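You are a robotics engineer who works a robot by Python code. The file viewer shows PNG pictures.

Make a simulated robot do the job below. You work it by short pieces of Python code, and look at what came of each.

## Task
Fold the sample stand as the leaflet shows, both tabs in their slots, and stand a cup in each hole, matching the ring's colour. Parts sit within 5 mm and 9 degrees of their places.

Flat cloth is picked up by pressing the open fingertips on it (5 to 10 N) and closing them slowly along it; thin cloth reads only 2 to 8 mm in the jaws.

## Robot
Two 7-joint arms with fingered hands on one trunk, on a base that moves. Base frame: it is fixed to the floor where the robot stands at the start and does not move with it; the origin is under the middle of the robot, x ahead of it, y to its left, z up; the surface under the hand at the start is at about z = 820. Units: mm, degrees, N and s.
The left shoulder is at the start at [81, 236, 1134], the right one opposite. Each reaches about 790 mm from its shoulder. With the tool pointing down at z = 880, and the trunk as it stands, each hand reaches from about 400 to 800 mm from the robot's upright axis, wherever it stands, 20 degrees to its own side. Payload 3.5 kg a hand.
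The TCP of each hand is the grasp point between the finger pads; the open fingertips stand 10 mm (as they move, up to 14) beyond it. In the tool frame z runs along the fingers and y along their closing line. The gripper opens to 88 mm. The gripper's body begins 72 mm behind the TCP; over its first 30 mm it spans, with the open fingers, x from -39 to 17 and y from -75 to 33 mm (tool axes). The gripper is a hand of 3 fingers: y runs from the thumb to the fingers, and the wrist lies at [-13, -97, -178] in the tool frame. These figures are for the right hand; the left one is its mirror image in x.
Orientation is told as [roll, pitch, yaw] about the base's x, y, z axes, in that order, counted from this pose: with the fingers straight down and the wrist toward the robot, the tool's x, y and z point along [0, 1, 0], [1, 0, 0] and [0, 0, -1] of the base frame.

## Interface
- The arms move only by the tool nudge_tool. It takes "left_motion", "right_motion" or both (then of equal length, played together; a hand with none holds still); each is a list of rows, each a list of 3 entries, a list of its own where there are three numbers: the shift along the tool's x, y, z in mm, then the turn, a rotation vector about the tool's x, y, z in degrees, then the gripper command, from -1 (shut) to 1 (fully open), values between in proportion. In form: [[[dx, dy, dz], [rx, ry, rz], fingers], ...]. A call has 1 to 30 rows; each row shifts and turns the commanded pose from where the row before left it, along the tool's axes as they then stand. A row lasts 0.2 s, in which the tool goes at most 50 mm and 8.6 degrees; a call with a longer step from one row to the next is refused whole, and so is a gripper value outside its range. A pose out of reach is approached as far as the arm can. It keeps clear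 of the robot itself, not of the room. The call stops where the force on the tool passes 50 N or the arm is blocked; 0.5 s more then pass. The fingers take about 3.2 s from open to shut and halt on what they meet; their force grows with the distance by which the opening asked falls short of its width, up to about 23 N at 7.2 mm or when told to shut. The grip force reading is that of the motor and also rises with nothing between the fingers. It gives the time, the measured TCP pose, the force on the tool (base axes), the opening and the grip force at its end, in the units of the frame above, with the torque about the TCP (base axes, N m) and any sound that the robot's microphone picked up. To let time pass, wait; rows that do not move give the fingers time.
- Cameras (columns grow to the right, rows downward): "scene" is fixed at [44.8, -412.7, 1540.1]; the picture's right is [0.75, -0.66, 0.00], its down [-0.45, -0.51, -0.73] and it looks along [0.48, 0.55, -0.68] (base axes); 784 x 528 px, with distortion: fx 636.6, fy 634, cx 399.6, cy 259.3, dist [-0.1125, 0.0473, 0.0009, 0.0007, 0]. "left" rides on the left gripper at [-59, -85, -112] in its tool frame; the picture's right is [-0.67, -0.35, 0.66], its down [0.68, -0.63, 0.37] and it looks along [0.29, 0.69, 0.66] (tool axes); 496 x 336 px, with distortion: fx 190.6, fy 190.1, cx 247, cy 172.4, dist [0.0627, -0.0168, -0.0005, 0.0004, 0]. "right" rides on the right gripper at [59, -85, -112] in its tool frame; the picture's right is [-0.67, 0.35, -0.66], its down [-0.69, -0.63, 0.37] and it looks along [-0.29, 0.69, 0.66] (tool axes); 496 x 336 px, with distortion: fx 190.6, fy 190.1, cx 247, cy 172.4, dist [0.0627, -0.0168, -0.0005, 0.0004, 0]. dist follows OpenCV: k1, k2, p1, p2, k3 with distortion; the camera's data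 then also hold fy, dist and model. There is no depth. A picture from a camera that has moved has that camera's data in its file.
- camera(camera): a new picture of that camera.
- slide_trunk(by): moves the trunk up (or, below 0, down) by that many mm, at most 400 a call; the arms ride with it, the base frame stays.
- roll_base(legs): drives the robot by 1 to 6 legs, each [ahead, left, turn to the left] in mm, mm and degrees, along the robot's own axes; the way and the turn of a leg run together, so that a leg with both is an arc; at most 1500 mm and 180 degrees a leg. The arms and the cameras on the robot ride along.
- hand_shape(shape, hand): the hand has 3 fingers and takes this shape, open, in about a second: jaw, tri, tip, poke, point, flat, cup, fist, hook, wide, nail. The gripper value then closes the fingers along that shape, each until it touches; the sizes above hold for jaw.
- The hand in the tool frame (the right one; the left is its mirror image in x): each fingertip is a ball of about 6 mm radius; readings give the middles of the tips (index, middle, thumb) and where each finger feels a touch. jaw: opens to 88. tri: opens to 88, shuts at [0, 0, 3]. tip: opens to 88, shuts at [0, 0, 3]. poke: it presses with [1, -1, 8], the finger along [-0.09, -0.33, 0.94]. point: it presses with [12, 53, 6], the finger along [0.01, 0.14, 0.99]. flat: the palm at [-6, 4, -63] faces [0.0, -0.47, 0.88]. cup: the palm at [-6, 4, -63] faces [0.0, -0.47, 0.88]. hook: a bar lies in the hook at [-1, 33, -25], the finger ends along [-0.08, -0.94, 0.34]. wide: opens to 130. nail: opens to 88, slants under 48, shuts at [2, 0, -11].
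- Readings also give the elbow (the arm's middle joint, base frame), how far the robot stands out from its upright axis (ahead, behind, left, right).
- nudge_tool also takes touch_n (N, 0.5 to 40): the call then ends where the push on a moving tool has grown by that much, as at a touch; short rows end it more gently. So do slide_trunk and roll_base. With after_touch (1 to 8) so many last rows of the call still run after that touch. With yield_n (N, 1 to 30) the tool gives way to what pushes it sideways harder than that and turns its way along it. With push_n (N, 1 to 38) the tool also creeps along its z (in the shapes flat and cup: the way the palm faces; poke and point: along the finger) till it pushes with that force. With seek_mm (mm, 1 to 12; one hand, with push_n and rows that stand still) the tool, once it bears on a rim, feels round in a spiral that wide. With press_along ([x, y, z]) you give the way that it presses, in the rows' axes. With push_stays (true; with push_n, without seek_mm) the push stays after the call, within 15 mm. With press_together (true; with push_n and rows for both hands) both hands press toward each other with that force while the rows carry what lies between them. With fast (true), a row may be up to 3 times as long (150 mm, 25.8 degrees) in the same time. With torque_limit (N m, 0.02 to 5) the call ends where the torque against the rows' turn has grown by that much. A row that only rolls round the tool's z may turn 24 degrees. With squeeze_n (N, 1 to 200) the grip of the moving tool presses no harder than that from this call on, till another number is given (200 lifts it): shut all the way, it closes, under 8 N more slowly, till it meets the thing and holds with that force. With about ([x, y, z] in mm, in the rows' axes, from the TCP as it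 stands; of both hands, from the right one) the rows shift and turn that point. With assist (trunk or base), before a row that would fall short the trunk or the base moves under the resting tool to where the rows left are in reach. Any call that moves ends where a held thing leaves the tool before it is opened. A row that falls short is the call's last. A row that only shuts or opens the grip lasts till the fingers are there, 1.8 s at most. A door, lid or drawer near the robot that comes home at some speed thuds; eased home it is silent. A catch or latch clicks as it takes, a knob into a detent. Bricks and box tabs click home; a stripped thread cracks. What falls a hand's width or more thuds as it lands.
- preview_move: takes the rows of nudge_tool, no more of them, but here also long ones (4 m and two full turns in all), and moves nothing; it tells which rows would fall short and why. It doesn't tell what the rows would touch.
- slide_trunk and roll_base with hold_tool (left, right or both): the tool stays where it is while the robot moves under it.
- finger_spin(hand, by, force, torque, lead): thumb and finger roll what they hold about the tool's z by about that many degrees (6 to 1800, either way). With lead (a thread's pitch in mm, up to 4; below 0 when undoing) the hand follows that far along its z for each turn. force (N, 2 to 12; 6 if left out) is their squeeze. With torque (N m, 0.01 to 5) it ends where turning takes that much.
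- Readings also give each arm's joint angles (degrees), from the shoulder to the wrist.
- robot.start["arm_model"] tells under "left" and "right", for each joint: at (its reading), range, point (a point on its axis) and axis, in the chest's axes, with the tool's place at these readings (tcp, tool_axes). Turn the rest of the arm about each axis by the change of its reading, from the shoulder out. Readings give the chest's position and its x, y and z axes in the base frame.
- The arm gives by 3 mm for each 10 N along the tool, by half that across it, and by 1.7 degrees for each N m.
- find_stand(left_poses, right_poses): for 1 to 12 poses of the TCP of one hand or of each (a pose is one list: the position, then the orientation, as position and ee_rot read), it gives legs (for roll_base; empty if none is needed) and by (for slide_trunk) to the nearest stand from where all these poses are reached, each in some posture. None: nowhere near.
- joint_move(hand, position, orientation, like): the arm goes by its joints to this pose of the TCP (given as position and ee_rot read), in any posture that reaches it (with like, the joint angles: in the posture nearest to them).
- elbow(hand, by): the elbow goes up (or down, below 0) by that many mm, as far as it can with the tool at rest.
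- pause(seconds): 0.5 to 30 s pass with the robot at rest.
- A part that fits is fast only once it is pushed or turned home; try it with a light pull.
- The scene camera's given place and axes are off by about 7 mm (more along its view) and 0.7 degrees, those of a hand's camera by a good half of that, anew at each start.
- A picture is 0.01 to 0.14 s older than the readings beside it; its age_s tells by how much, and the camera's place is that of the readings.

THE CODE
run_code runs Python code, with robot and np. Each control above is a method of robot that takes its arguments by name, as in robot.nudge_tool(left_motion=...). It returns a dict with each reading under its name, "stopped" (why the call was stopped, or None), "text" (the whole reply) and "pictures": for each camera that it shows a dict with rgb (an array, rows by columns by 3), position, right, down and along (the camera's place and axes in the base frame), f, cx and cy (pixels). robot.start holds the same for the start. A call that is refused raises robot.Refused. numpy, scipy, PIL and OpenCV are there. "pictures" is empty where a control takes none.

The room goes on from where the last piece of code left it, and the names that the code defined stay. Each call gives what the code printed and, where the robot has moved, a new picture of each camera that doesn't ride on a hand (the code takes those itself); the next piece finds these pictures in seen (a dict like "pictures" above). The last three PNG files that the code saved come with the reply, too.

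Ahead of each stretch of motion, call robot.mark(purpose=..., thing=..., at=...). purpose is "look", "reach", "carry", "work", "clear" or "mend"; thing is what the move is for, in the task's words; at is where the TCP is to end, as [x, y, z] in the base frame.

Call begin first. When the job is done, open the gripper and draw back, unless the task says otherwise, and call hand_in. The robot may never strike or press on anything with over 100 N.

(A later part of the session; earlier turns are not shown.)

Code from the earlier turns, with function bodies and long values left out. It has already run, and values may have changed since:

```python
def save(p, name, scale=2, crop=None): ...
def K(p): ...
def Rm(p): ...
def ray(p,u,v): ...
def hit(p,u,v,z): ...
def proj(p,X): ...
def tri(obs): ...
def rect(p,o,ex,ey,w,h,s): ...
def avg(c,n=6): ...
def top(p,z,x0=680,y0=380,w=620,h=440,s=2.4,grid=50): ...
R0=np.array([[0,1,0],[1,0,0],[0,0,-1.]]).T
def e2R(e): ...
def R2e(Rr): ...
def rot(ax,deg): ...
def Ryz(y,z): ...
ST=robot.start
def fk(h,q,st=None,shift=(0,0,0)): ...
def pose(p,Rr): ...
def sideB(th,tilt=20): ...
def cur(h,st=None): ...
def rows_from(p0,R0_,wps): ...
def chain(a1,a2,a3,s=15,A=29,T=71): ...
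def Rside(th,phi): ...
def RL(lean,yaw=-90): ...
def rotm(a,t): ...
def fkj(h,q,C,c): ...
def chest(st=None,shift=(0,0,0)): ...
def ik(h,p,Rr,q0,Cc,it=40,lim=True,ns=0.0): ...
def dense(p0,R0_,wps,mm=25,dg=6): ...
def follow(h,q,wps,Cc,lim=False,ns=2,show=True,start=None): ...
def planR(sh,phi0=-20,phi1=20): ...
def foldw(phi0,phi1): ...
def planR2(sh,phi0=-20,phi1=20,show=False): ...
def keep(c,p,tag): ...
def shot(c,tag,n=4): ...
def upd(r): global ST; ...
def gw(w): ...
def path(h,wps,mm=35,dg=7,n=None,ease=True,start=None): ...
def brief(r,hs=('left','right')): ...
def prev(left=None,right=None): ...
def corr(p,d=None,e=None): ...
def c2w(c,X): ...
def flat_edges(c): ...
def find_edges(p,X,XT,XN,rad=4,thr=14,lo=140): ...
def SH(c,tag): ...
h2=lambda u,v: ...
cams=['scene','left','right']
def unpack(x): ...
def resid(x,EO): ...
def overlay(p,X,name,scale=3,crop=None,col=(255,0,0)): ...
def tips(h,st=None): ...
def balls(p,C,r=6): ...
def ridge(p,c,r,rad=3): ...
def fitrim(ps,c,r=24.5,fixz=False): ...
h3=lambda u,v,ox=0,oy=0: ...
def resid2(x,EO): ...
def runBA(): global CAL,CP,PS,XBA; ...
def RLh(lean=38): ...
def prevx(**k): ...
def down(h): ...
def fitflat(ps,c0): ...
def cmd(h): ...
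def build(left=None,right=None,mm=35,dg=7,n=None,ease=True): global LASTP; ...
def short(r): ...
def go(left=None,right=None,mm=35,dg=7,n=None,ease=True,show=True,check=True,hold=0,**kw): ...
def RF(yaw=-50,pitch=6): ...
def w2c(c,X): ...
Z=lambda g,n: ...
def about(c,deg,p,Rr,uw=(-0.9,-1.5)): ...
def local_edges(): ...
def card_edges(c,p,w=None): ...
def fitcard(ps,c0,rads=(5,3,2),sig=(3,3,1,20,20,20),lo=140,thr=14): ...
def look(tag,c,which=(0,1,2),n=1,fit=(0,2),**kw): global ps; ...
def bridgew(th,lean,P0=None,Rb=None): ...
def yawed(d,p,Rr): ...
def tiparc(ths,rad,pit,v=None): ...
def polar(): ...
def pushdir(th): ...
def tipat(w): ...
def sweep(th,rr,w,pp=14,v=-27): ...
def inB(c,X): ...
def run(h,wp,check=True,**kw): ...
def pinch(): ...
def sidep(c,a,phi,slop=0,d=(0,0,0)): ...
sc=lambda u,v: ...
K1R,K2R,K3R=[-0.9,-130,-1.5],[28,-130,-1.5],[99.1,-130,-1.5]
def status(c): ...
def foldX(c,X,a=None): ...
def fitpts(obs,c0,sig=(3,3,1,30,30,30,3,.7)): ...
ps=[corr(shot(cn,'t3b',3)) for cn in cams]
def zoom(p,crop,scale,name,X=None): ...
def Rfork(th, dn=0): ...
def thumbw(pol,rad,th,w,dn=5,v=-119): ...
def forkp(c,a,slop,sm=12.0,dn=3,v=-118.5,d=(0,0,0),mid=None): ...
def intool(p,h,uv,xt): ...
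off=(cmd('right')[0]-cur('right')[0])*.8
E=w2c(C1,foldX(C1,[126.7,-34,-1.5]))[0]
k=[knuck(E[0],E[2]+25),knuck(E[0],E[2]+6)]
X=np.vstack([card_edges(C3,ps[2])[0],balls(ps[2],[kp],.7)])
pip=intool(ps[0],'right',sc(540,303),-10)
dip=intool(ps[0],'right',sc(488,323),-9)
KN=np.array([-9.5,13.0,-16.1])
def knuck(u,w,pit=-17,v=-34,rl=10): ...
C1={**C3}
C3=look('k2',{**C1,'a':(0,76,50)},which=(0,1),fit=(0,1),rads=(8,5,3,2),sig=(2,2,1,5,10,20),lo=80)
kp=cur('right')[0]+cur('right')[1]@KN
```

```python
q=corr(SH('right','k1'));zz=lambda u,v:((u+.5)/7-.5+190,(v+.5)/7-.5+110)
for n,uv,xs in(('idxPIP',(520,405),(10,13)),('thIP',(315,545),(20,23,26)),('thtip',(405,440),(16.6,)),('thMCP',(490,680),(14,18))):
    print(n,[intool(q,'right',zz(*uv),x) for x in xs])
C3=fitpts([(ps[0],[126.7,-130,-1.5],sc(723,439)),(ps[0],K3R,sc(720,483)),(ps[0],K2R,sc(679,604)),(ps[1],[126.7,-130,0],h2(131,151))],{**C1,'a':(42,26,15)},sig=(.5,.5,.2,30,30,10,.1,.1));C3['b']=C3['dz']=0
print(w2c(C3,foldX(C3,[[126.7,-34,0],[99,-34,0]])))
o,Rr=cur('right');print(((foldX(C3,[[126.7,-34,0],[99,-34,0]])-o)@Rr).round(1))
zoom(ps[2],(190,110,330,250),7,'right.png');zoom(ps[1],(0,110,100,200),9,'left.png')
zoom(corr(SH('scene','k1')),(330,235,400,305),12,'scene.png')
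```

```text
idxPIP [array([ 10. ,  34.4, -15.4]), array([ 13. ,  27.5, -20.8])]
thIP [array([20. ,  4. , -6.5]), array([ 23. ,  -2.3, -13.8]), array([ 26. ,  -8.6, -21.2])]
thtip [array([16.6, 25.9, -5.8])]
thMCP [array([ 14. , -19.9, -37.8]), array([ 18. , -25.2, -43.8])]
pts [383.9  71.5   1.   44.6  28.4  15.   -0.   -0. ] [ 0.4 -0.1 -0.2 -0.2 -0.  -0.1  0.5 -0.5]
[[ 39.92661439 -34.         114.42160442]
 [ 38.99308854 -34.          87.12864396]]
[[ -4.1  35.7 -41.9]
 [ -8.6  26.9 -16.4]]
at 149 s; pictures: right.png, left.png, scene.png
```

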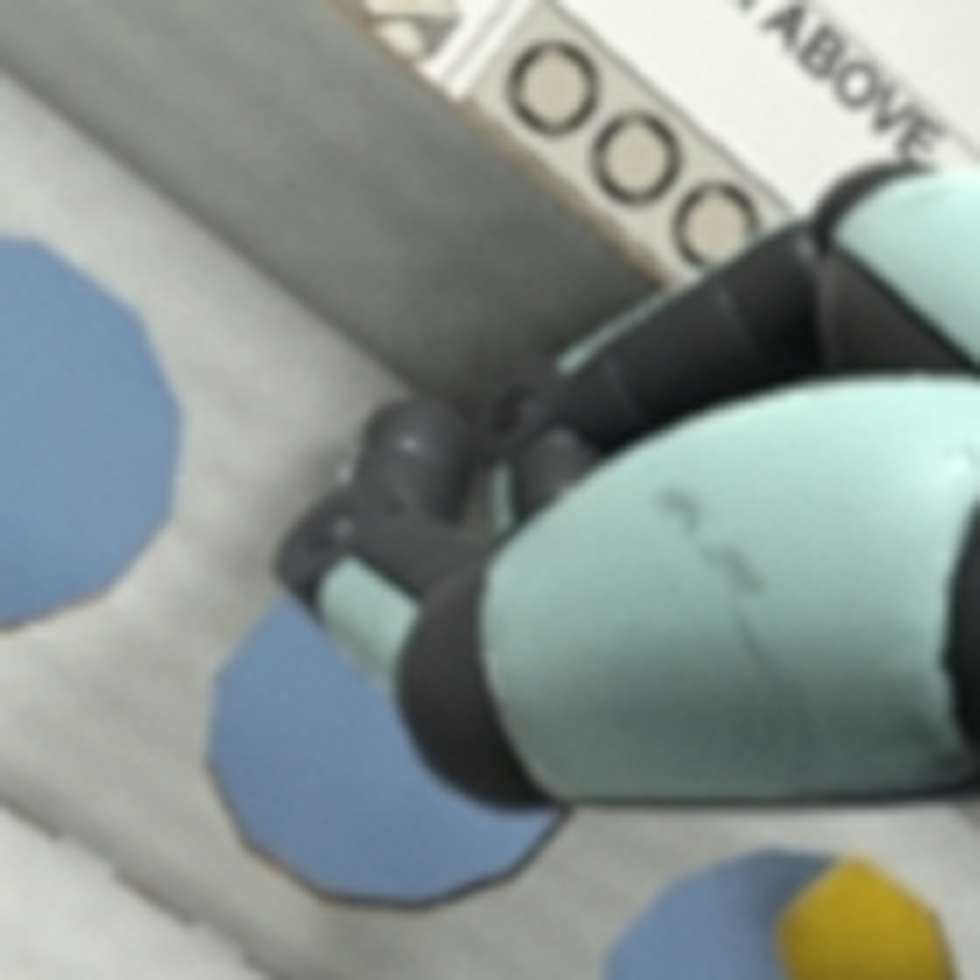

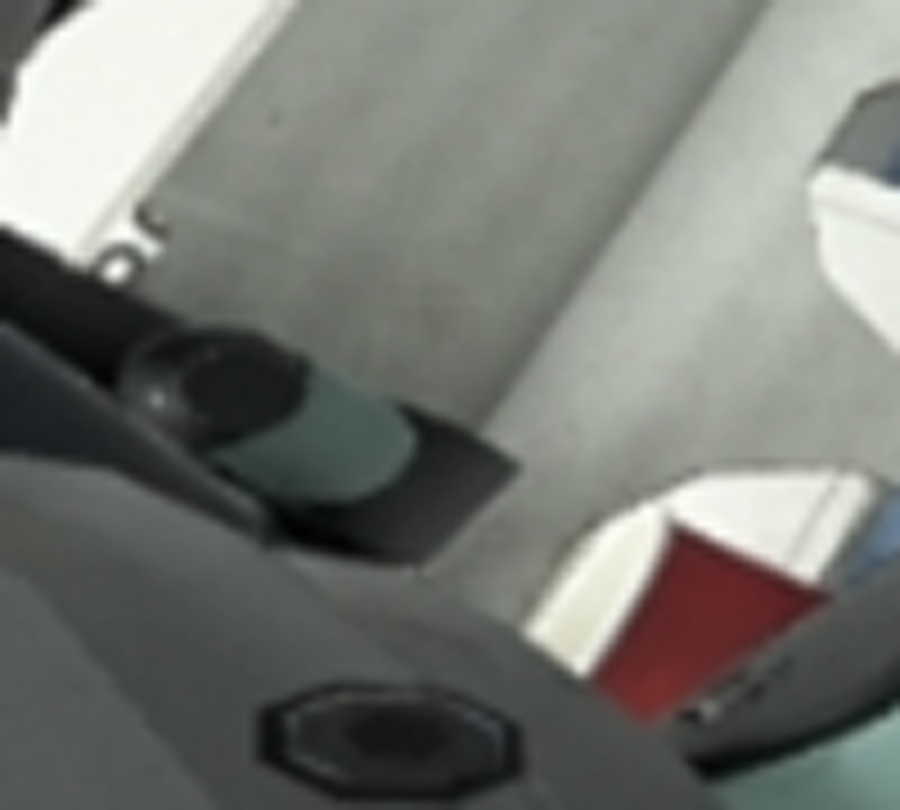

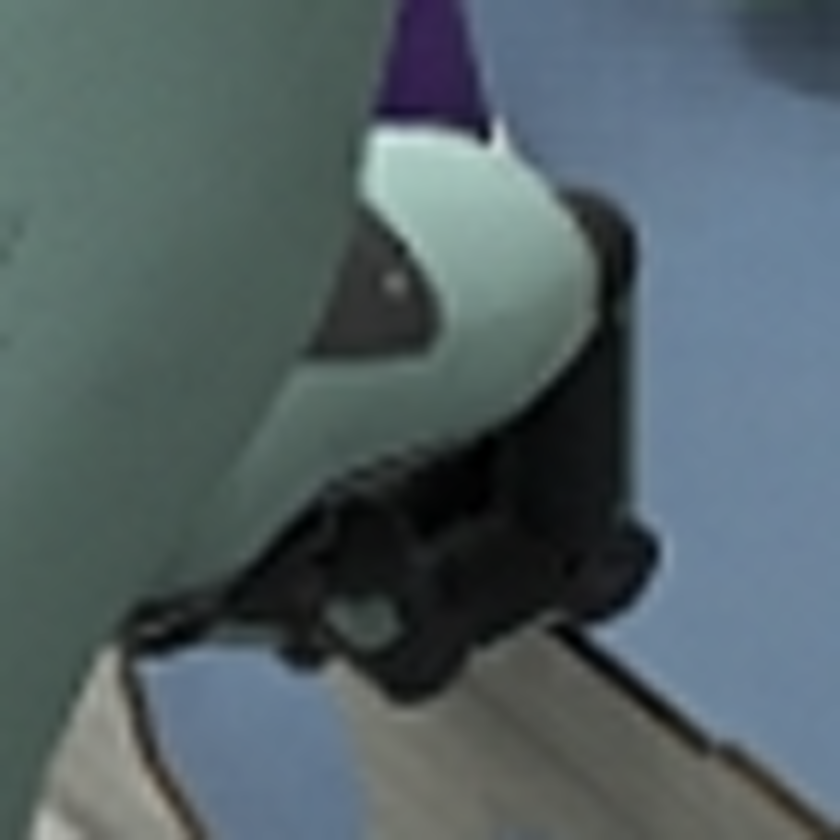

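```python
KA=np.array([-9.5,16.0,-23.2])
def knuck(u,w,pit=-19,v=-34,rl=28):
    Rr=rot([0,0,1],C1['psi'])@rot([1,0,0],rl)@rot([0,1,0],pit)@R0
    return c2w(C1,[u,v,w+5.7])[0]-Rr@KA+off,Rr
off=(cmd('right')[0]-cur('right')[0])*.9;print(off)
k=[knuck(25,105,rl=16),knuck(25,131,rl=24),knuck(26,128)]
print(prevx(right=k+[knuck(28,96),knuck(28,60),knuck(36,34)],mm=8))
follow('right',ST['right_joint angles'],k+[knuck(28,96),knuck(28,60),knuck(36,34)],chest(),lim=True)
for pit,rl in((-14,28),(-10,28),(-19,35),(-16,22)):
    print(pit,rl,prevx(right=[knuck(26,128,pit,rl=rl),knuck(28,96,pit,rl=rl),knuck(28,60,pit,rl=rl),knuck(36,34,pit,rl=rl)],mm=8)[:130])
    follow('right',ST['right_joint angles'],[knuck(26,128,pit,rl=rl),knuck(36,34,pit,rl=rl)],chest(),lim=True)
```

```text
[ 3.3425807  -2.01609256 -2.70275364]
right hand would fall short: row 6, 7, 8, 9, 10, 11, 12, 13, 14, 15, 16, 17, 18, 19, 20 (row 6: joint 5 at its end (1 is at the shoulder); short by 6.0 mm and 2.0 degrees; another posture of the arm reaches the last pose; with assist the robot looks for a place from which the rows are in reach)
right fingertips at the last pose, as now bent (base frame): [[394.0, 41.0, 884.0], [393.0, 31.0, 877.0], [422.0, 64.0, 868.0]]
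[405.  52. 908.] [ 132.   16. -129.  111. -164.   69.  -34.] 1.4 elb [ 241. -149. 1281.] wr [ 256.   -0. 1035.]
[405.  55. 936.] [ 141.   14. -136.  115. -164.   61.  -12.] 16.1 elb [ 213. -129. 1316.] wr [ 256.  -14. 1056.]
[406.  57. 935.] [ 144.    9. -141.  115. -164.   59.    4.] 38.0 elb [ 198. -102. 1318.] wr [ 256.  -21. 1049.]
[408.  57. 903.] [ 145.   -3. -147.  112. -164.   58.   18.] 43.8 elb [ 182.  -54. 1292.] wr [ 253.  -16. 1016.]
[408.  57. 867.] [ 140.   -8. -147.  109. -164.   60.   20.] 43.5 elb [ 187.  -38. 1259.] wr [243.  -5. 979.]
[416.  57. 841.] [ 135.   -9. -147.  104. -164.   60.   19.] 49.6 elb [ 199.  -39. 1235.] wr [245.   3. 954.]
-14 28 right hand would fall short: row 6, 7, 8, 9, 10, 11, 12, 13, 14, 15, 16, 17, 18, 19 (row 6: joint 5 at its end (1 is at the should
[404.  56. 935.] [ 134.   23. -130.  115. -164.   58.  -19.] 26.7 elb [ 238. -182. 1301.] wr [ 267.  -27. 1061.]
[414.  57. 841.] [ 133.   -3. -147.  105. -164.   56.   17.] 59.1 elb [ 216.  -67. 1245.] wr [264. -14. 967.]
-10 28 right hand would fall short: row 7, 8, 9, 10, 11, 12, 13, 14, 15, 16, 17, 18, 19 (row 7: joint 5 at its end (1 is at the shoulder)
[402.  56. 936.] [ 126.   31. -121.  115. -164.   57.  -33.] 8.5 elb [ 254. -228. 1278.] wr [ 277.  -32. 1070.]
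[412.  56. 842.] [ 128.    8. -143.  106. -164.   53.    4.] 70.6 elb [ 244. -118. 1247.] wr [281. -32. 975.]
-19 35 right hand would fall short: row 4, 5, 6, 7, 8, 9, 10, 11, 12, 13, 14, 15, 16, 17, 18, 19, 20 (row 4: joint 5 at its end (1 is at 
[406.  59. 937.] [ 149.   -0. -147.  117. -164.   59.   28.] 69.8 elb [ 170.  -59. 1315.] wr [ 246.  -26. 1039.]
[416.  59. 843.] [ 137.  -15. -147.  106. -164.   62.   36.] 79.8 elb [ 179.  -16. 1226.] wr [222.   9. 943.]
-16 22 right hand would fall short: row 9, 10, 11, 12, 13, 14, 15, 16, 17, 18, 19 (row 9: joint 5 at its end (1 is at the shoulder); shor
[405.  55. 933.] [ 132.   23. -127.  114. -164.   63.  -31.] 4.8 elb [ 242. -181. 1294.] wr [ 264.  -14. 1062.]
[415.  55. 839.] [ 134.   -4. -147.  104. -164.   55.    6.] 29.1 elb [ 213.  -62. 1245.] wr [268.  -7. 968.]
at 149 s; pictures: scene
```

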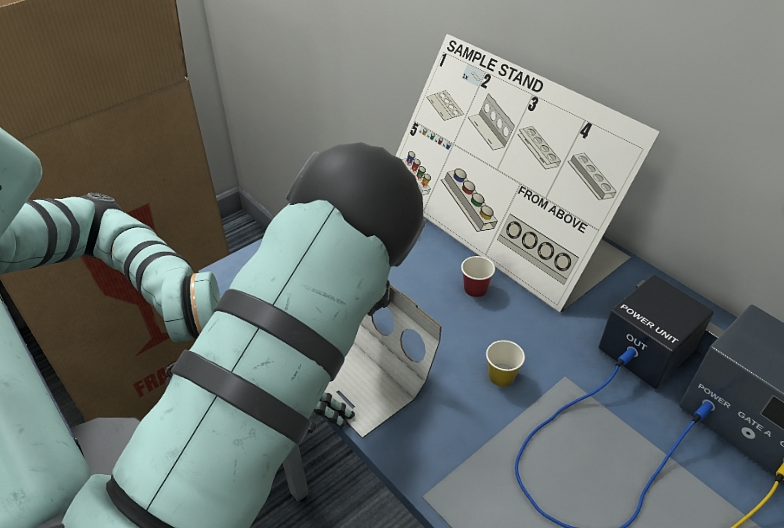

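```python
def knuck(u,w,pit=-18,v=-34,rl=0,yw=35):
    Rr=rot([0,0,1],C1['psi']+yw)@rot([1,0,0],rl)@rot([0,1,0],pit)@R0
    return c2w(C1,[u,v,w+5.7])[0]-Rr@KA+off,Rr
for kw in [dict(yw=35,rl=0,pit=-18),dict(yw=35,rl=0,pit=-12),dict(yw=45,rl=-5,pit=-15),dict(yw=35,rl=-8,pit=-15),dict(yw=35,rl=0,pit=-16,v=10),dict(yw=40,rl=0,pit=-16,v=35),dict(yw=0,rl=6,pit=-17,v=117),dict(yw=25,rl=3,pit=-17,v=110)]:
    w=[knuck(26,128,**kw),knuck(28,96,**kw),knuck(28,60,**kw),knuck(36,34,**kw)]
    print(kw,prevx(right=w,mm=10)[:130])
    follow('right',ST['right_joint angles'],[w[0],w[-1]],chest(),lim=True,ns=0)
```

```text
{'yw': 35, 'rl': 0, 'pit': -18} right hand would fall short: row 3, 4, 5, 6, 7, 8, 9, 10, 11, 12, 13, 14, 15, 16 (row 3: joint 5 at its end (1 is at the shoulder)
[402.  39. 927.] [ 108.   43. -104.  116. -164.   55.  -95.] 26.1 elb [ 268. -307. 1207.] wr [ 290.  -58. 1067.]
[412.  39. 833.] [  95.   36. -106.  107. -164.   55.  -91.] 83.4 elb [ 278. -297. 1132.] wr [294. -55. 977.]
{'yw': 35, 'rl': 0, 'pit': -12} right hand would fall short: row 4, 5, 7, 8, 9, 10, 11, 12, 13, 14, 15 (row 4: joint 5 at its end (1 is at the shoulder); short by
[400.  37. 928.] [ 127.   35. -124.  113. -163.   39.  -72.] 0.0 elb [ 250. -245. 1287.] wr [ 300.  -51. 1082.]
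[410.  37. 834.] [  94.   37. -102.  105. -164.   52. -102.] 27.4 elb [ 278. -298. 1130.] wr [310. -50. 989.]
{'yw': 45, 'rl': -5, 'pit': -15} right hand would fall short: row 3, 4, 5, 6, 7, 8, 9, 10, 11, 12, 13, 14, 15, 16, 17, 18 (row 3: joint 5 at its end (1 is at the s
[402.  34. 927.] [ 110.   44. -106.  114. -162.   44. -105.] 0.0 elb [ 265. -312. 1218.] wr [ 305.  -66. 1074.]
[412.  34. 833.] [  76.   39.  -82.  105. -164.   51. -134.] 25.5 elb [ 254. -337. 1053.] wr [315. -66. 981.]
{'yw': 35, 'rl': -8, 'pit': -15} right hand would fall short: row 4, 5, 6, 8, 9, 10, 11, 12, 13, 14, 15, 16 (row 4: joint 5 at its end (1 is at the shoulder); shor
[403.  35. 927.] [ 124.   34. -120.  114. -164.   52.  -84.] 10.8 elb [ 257. -246. 1273.] wr [ 285.  -41. 1074.]
[413.  35. 833.] [ 116.   23. -128.  106. -164.   54.  -69.] 71.5 elb [ 275. -205. 1215.] wr [290. -39. 981.]
{'yw': 35, 'rl': 0, 'pit': -16, 'v': 10} right hand would fall short: row 4, 5, 6, 7, 8, 9, 10, 11, 12, 13, 14, 15 (row 4: joint 5 at its end (1 is at the shoulder); short
[400.  82. 927.] [ 123.   30. -117.  109. -164.   47.  -76.] 4.3 elb [ 262. -225. 1261.] wr [ 293.  -12. 1072.]
[410.  82. 833.] [ 106.   25. -114.  100. -164.   51.  -79.] 56.1 elb [ 284. -227. 1167.] wr [300. -10. 979.]
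{'yw': 40, 'rl': 0, 'pit': -16, 'v': 35} right hand would fall short: row 4, 5, 6, 7, 8, 9, 10, 11, 12, 13, 14, 15, 16, 17 (row 4: joint 5 at its end (1 is at the shoulder
[400. 106. 927.] [ 123.   27. -117.  105. -164.   41.  -76.] 0.3 elb [ 262. -211. 1259.] wr [ 301.    3. 1072.]
[410. 106. 833.] [  95.   26. -102.   96. -164.   49.  -99.] 38.5 elb [ 284. -246. 1119.] wr [310.   4. 979.]
{'yw': 0, 'rl': 6, 'pit': -17, 'v': 117} right hand would fall short: row 9, 10, 11, 12, 13, 14, 15, 16, 17, 18, 19, 20, 21, 22, 23, 24, 27 (row 9: the arm would meet the 
[402. 199. 928.] [ 133.   -4. -117.   77. -130.   67.  -69.] 0.0 elb [ 204.  -50. 1246.] wr [ 258.  169. 1068.]
[412. 199. 834.] [ 120.  -13. -125.   67. -136.   64.  -64.] 0.0 elb [ 211.  -35. 1168.] wr [268. 169. 974.]
{'yw': 25, 'rl': 3, 'pit': -17, 'v': 110} every row is in reach
right fingertips at the last pose, as now bent (base frame): [[390.0, 182.0, 880.0], [393.0, 170.0, 879.0], 
[399. 186. 928.] [ 133.    6. -121.   90. -147.   46.  -63.] 0.0 elb [ 223.  -94. 1269.] wr [ 278.  104. 1069.]
[409. 186. 834.] [ 120.   -2. -126.   80. -158.   48.  -58.] 0.0 elb [ 240.  -80. 1190.] wr [288. 105. 975.]
at 149 s; pictures: scene
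```

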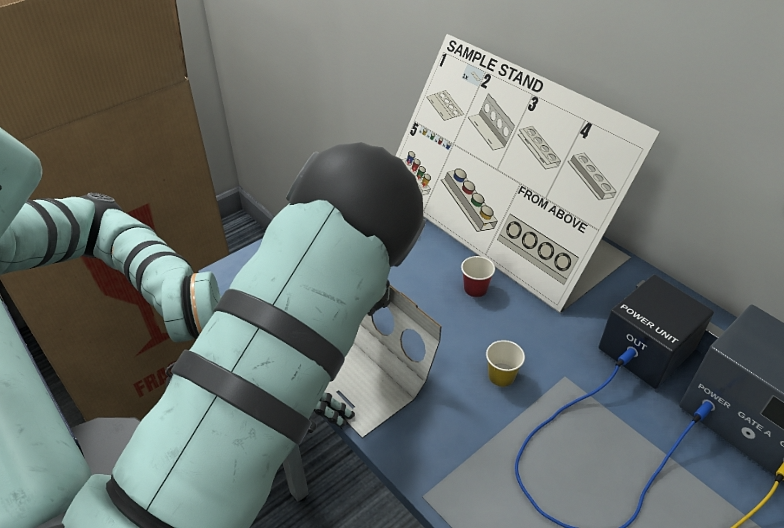

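```python
kw=dict(yw=22,rl=4,pit=-17,v=114)
k=[knuck(22,128,pit=-17,rl=8,yw=2,v=-25),knuck(24,145,pit=-17,rl=6,yw=10,v=45),knuck(26,136,**kw),knuck(26,128,**kw)]
print(prevx(right=k+[knuck(28,96,**kw),knuck(28,60,**kw),knuck(36,34,**kw)],mm=14)[:200])
robot.mark(purpose='mend',thing='sample stand (new spot on the free edge of the tab wall)',at=[float(v) for v in k[-1][0]])
r=go(right=k,mm=22)
C3=look('k3',{**C1,'a':(54,27,15)},which=(0,2),fit=(0,1,2),rads=(8,5,3,2),sig=(2,2,1,5,5,2),lo=90)
def kn(c): return w2c(c,cur('right')[0]+cur('right')[1]@KA)[0]-[0,0,5.7]
print(kn(C3),w2c(C3,foldX(C3,[126.7,114,-1.5])))
C4=fitcard([ps[2]],C3,sig=(2,2,1,5,5,2),lo=90);print(kn(C4),w2c(C4,foldX(C4,[126.7,114,-1.5])))
```

```text
right hand would fall short: row 17, 18, 19, 20 (row 17: the arm would meet the robot's body; short by 14.0 mm and 0.0 degrees; the last pose is in reach with the trunk moved by -50.0 mm; with assist 
right [397.5, 193.3, 928.7] [3.9, -16.7, 21.7] F [-0.1, 0.1, -0.5] T [-0.02, 0.01, 0.04] w 0.0 gf 0.1 
   tips [[3.6, -4.1, -48.3], [-7.6, -5.4, -47.9], [16.6, 14.5, -16.7]] q [127.1, 8.0, -112.7, 89.0, -147.6, 56.5, -74.9]
t 151.7 stopped None {'left_still pressing with': 12, 'left_touch': [None, [8.3, 88.2, -12.7], None], "right joints allow a turn about the tool's z of": [0.0, -110.0]}
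card [383.98  71.39   0.48  48.93  22.99  17.15] [129, 74, 52] 0.23
[ 26.80132253 114.68969492 125.97525793] [[ 40.60915885 114.         115.47053165]]
card [384.78  71.98   0.8   53.5   18.76  13.62] [54] 0.12
[ 26.62481886 113.9618165  125.97525793] [[ 39.9474888  114.         116.97613008]]
at 152 s; pictures: scene, scene.png, right.png
```

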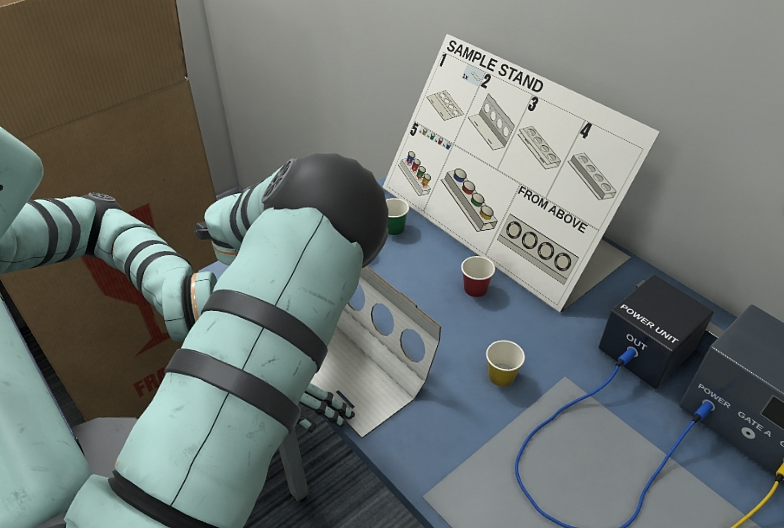

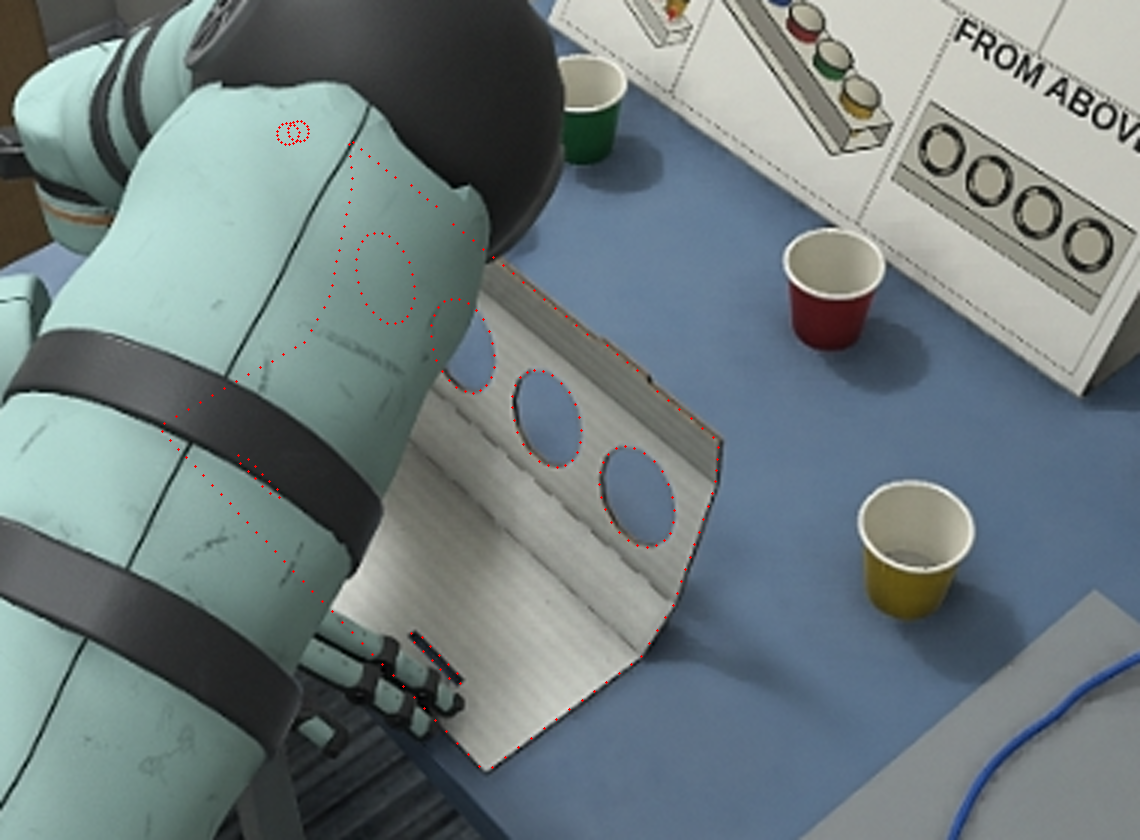

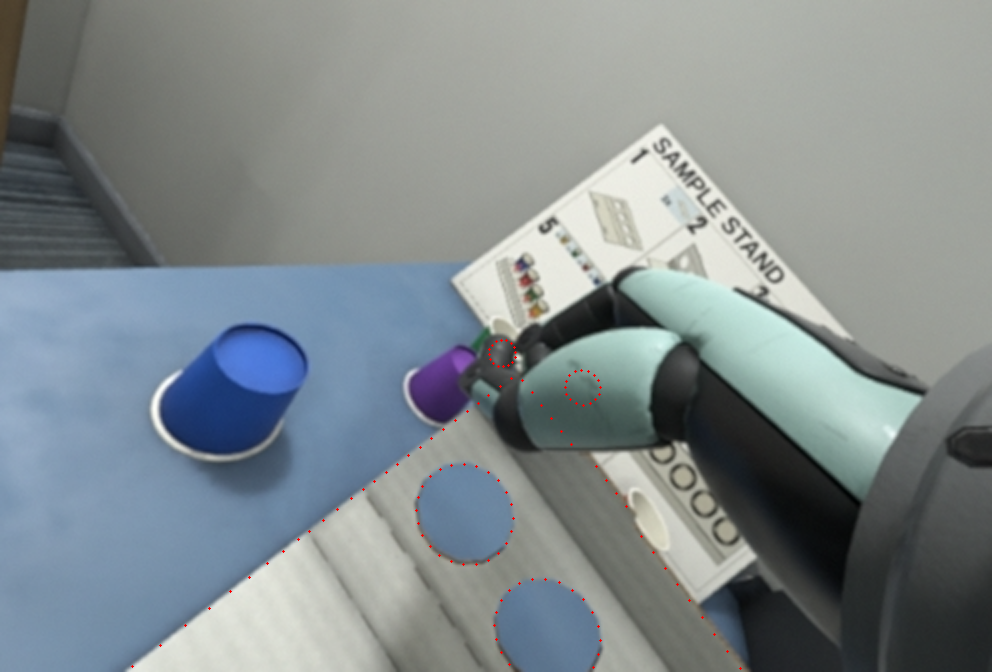

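```python
C1={**C3}
off=(cmd('right')[0]-cur('right')[0]);print(off)
for kw in [dict(yw=22,rl=4,pit=-17,v=114),dict(yw=28,rl=2,pit=-16,v=114),dict(yw=25,rl=2,pit=-14,v=114),dict(yw=32,rl=0,pit=-14,v=114)]:
    w=[knuck(40,122,**kw),knuck(38,96,**kw),knuck(36,70,**kw),knuck(37,50,**kw),knuck(38,34,**kw)]
    print(kw,len(build(right=w,mm=5)['right']),prevx(right=w,mm=5)[:170])
```

```text
[ 1.45635732 -2.32783697 -0.66520383]
{'yw': 22, 'rl': 4, 'pit': -17, 'v': 114} 22 every row is in reach
right fingertips at the last pose, as now bent (base frame): [[391.0, 187.0, 883.0], [394.0, 175.0, 881.0], [412.0, 210.0, 858.0]]
{'yw': 28, 'rl': 2, 'pit': -16, 'v': 114} 22 every row is in reach
right fingertips at the last pose, as now bent (base frame): [[392.0, 184.0, 882.0], [396.0, 173.0, 881.0], [409.0, 208.0, 857.0]]
{'yw': 25, 'rl': 2, 'pit': -14, 'v': 114} 22 every row is in reach
right fingertips at the last pose, as now bent (base frame): [[392.0, 186.0, 883.0], [395.0, 174.0, 882.0], [410.0, 209.0, 857.0]]
{'yw': 32, 'rl': 0, 'pit': -14, 'v': 114} 22 every row is in reach
right fingertips at the last pose, as now bent (base frame): [[391.0, 183.0, 883.0], [396.0, 172.0, 882.0], [407.0, 207.0, 856.0]]
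at 152 s; pictures: scene
```

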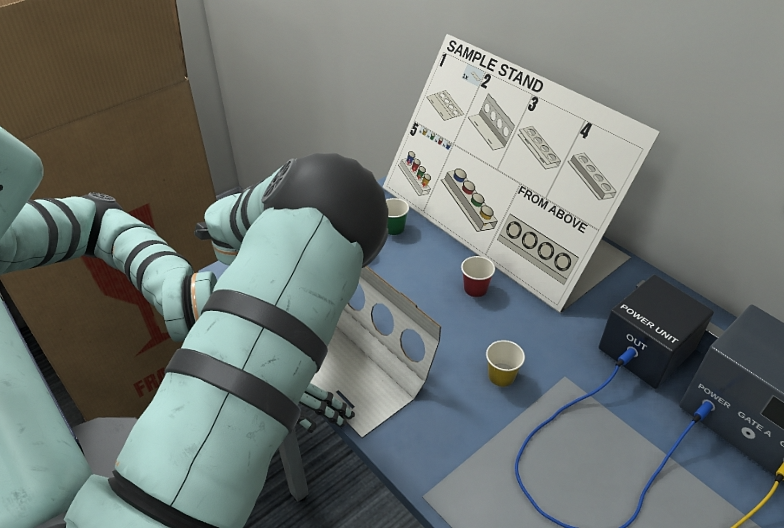

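```python
def kk(u,w,pit): return knuck(u,w,yw=23,rl=3,pit=pit,v=114)
robot.mark(purpose='work',thing='sample stand (third fold, press the stiff crease)',at=[float(v) for v in kk(37,45,-16)[0]])
r=go(right=[kk(42,124,-12),kk(42,114,-12),kk(39,97,-13),kk(36,80,-15)],mm=4,dg=4,hold=2)
C3=look('k4',{**C1,'a':(0,72,50)},which=(0,1),fit=(0,1),rads=(8,5,3,2),sig=(2,2,1,5,10,20),lo=80)
print(kn(C3),w2c(C3,foldX(C3,[126.7,114,-3])))
```

```text
right [405.0, 192.1, 883.8] [2.9, -14.6, 22.8] F [0.5, 0.1, 0.5] T [0.01, 0.0, 0.01] w 0.0 gf 0.1 
   tips [[3.6, -4.1, -48.3], [-8.8, -6.3, -49.2], [16.6, 14.5, -16.7]] q [121.7, 4.7, -115.0, 83.9, -148.8, 53.9, -75.5]
t 155.3 stopped None {'left_mean force': [0.45, -0.89, 11.64], 'left_still pressing with': 12, 'left_touch': [None, [10.3, 88.5, -13.3], None], 'right_mean force': [0.28, -0.13, 0.14], "right joints allow a turn about the tool's z of": [0.0, -100.0]}
card [383.77  71.16   0.56  36.02  24.06  92.15] [126, 74] 0.2
[ 35.4933774  114.55376208  80.91645702] [[ 34.21329031 114.          91.30527427]]
at 155 s; pictures: scene, scene.png, left.png
```

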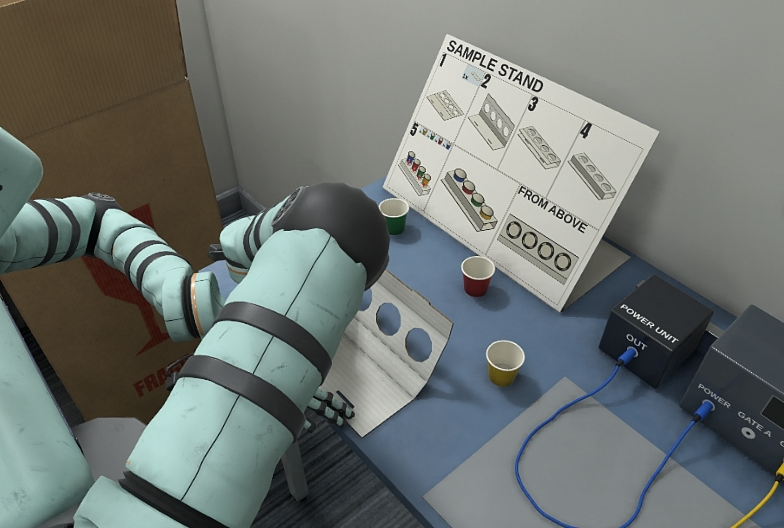

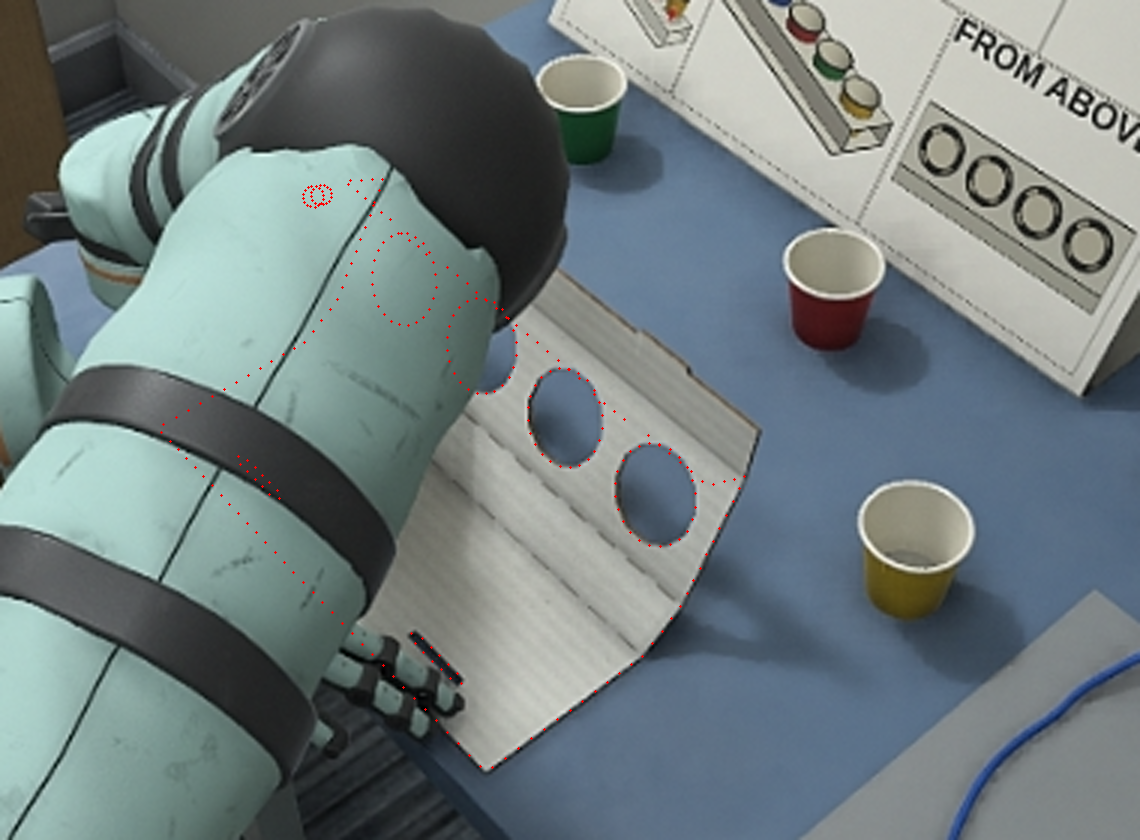

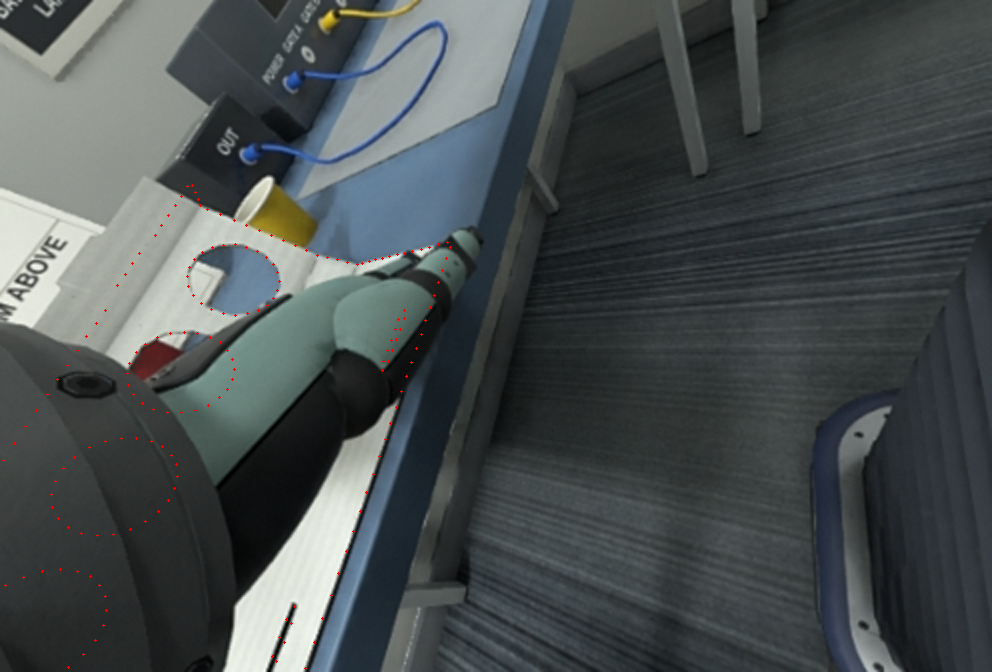

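```python
import inspect
ps=[corr(shot(cn,'r1',1)) for cn in cams]
from PIL import Image
Image.fromarray(ps[0]['rgb'].astype(np.uint8)).resize((1568,1056),Image.LANCZOS).save('scene.png')
Image.fromarray(ps[1]['rgb'].astype(np.uint8)).resize((992,672),Image.LANCZOS).save('left.png')
Image.fromarray(ps[2]['rgb'].astype(np.uint8)).resize((992,672),Image.LANCZOS).save('right.png')
```

```text
at 155 s; pictures: scene.png, left.png, right.png
```

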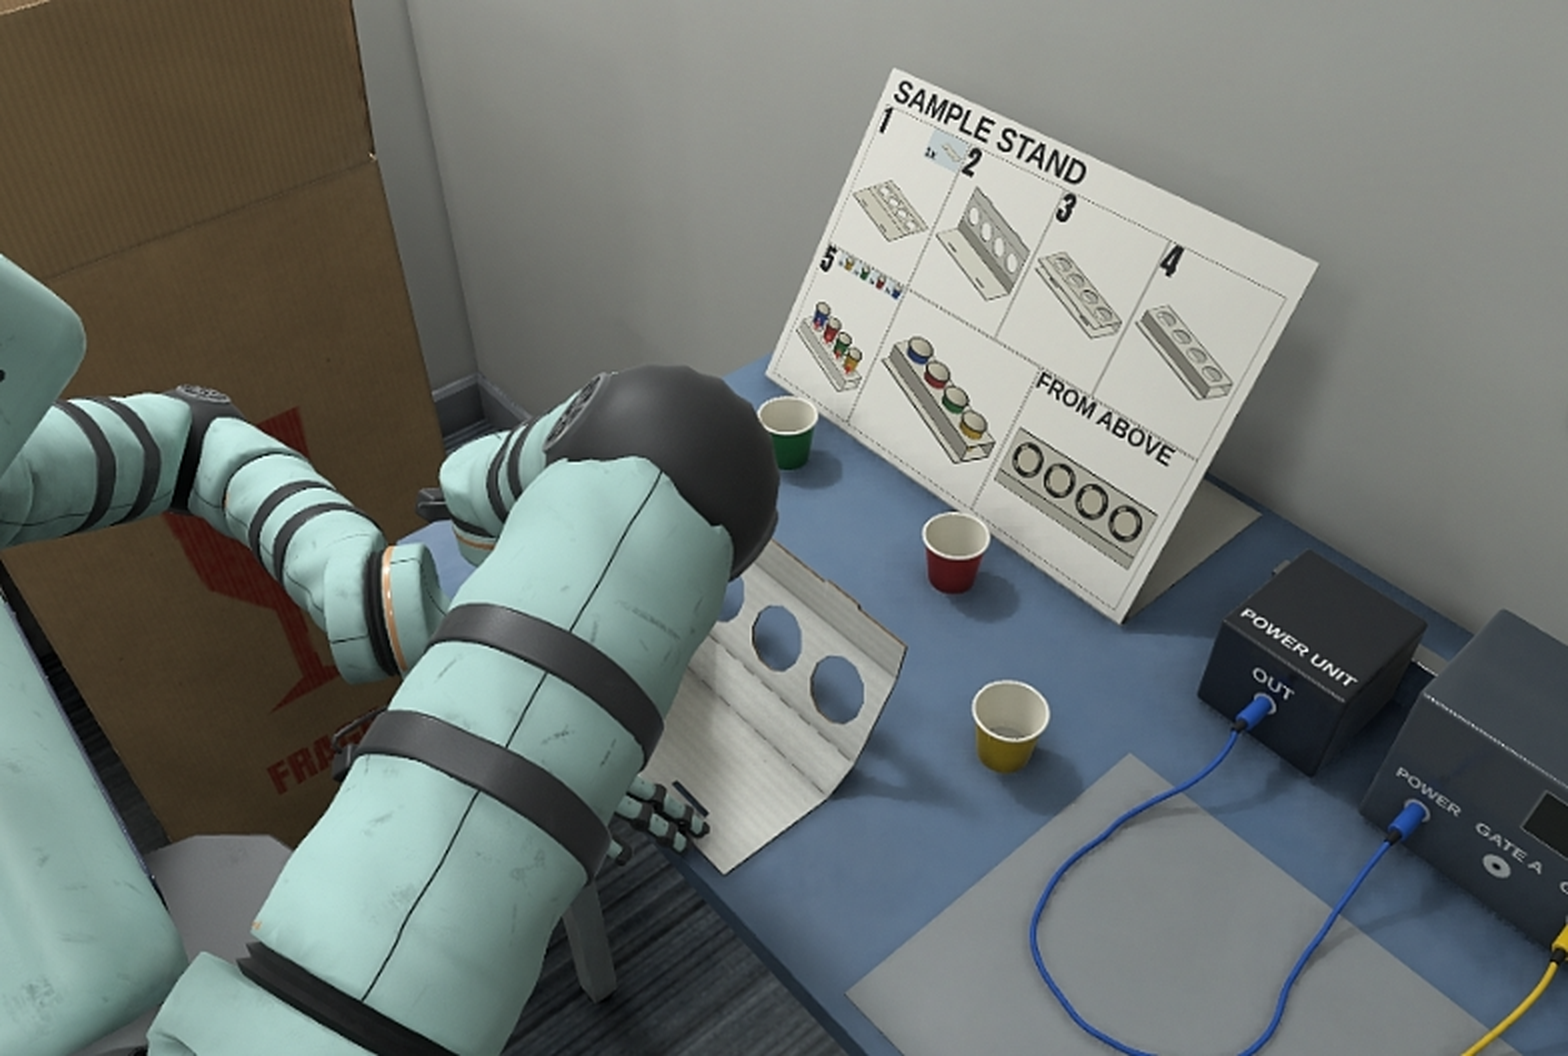

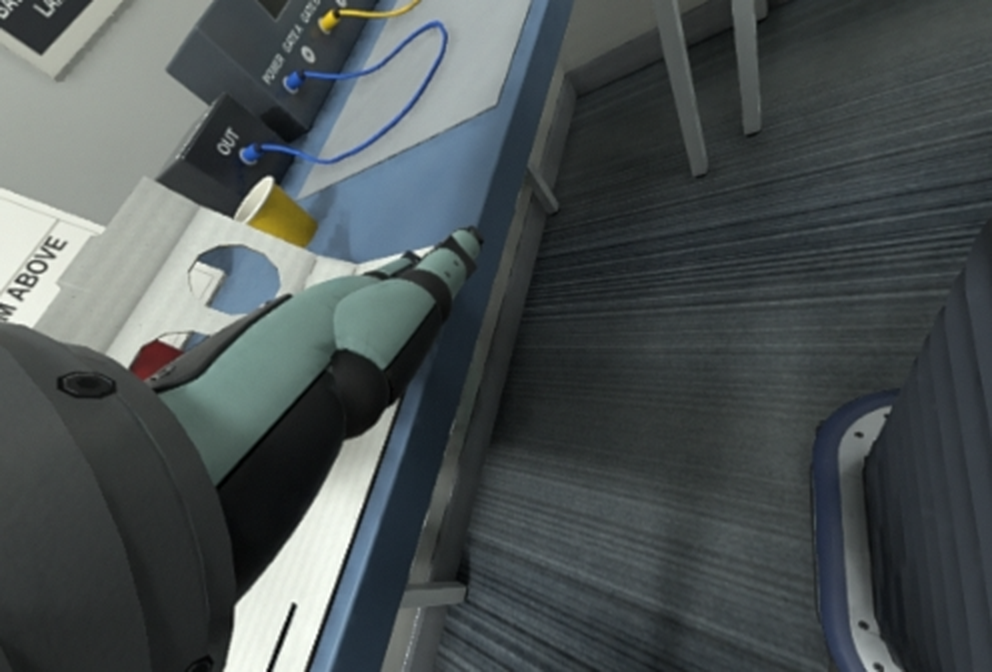

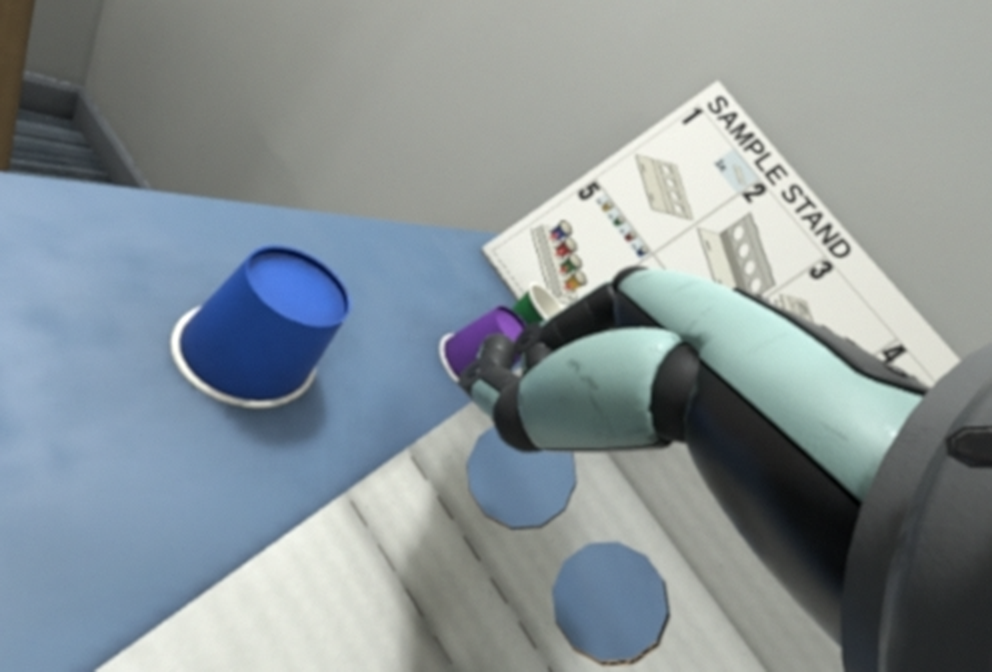

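```python
p=corr(shot('scene','r1',8))
zoom(p,(380,25,670,320),5,'a.png');zoom(p,(290,260,470,450),7,'b.png')
```

```text
at 155 s; pictures: a.png, b.png
```

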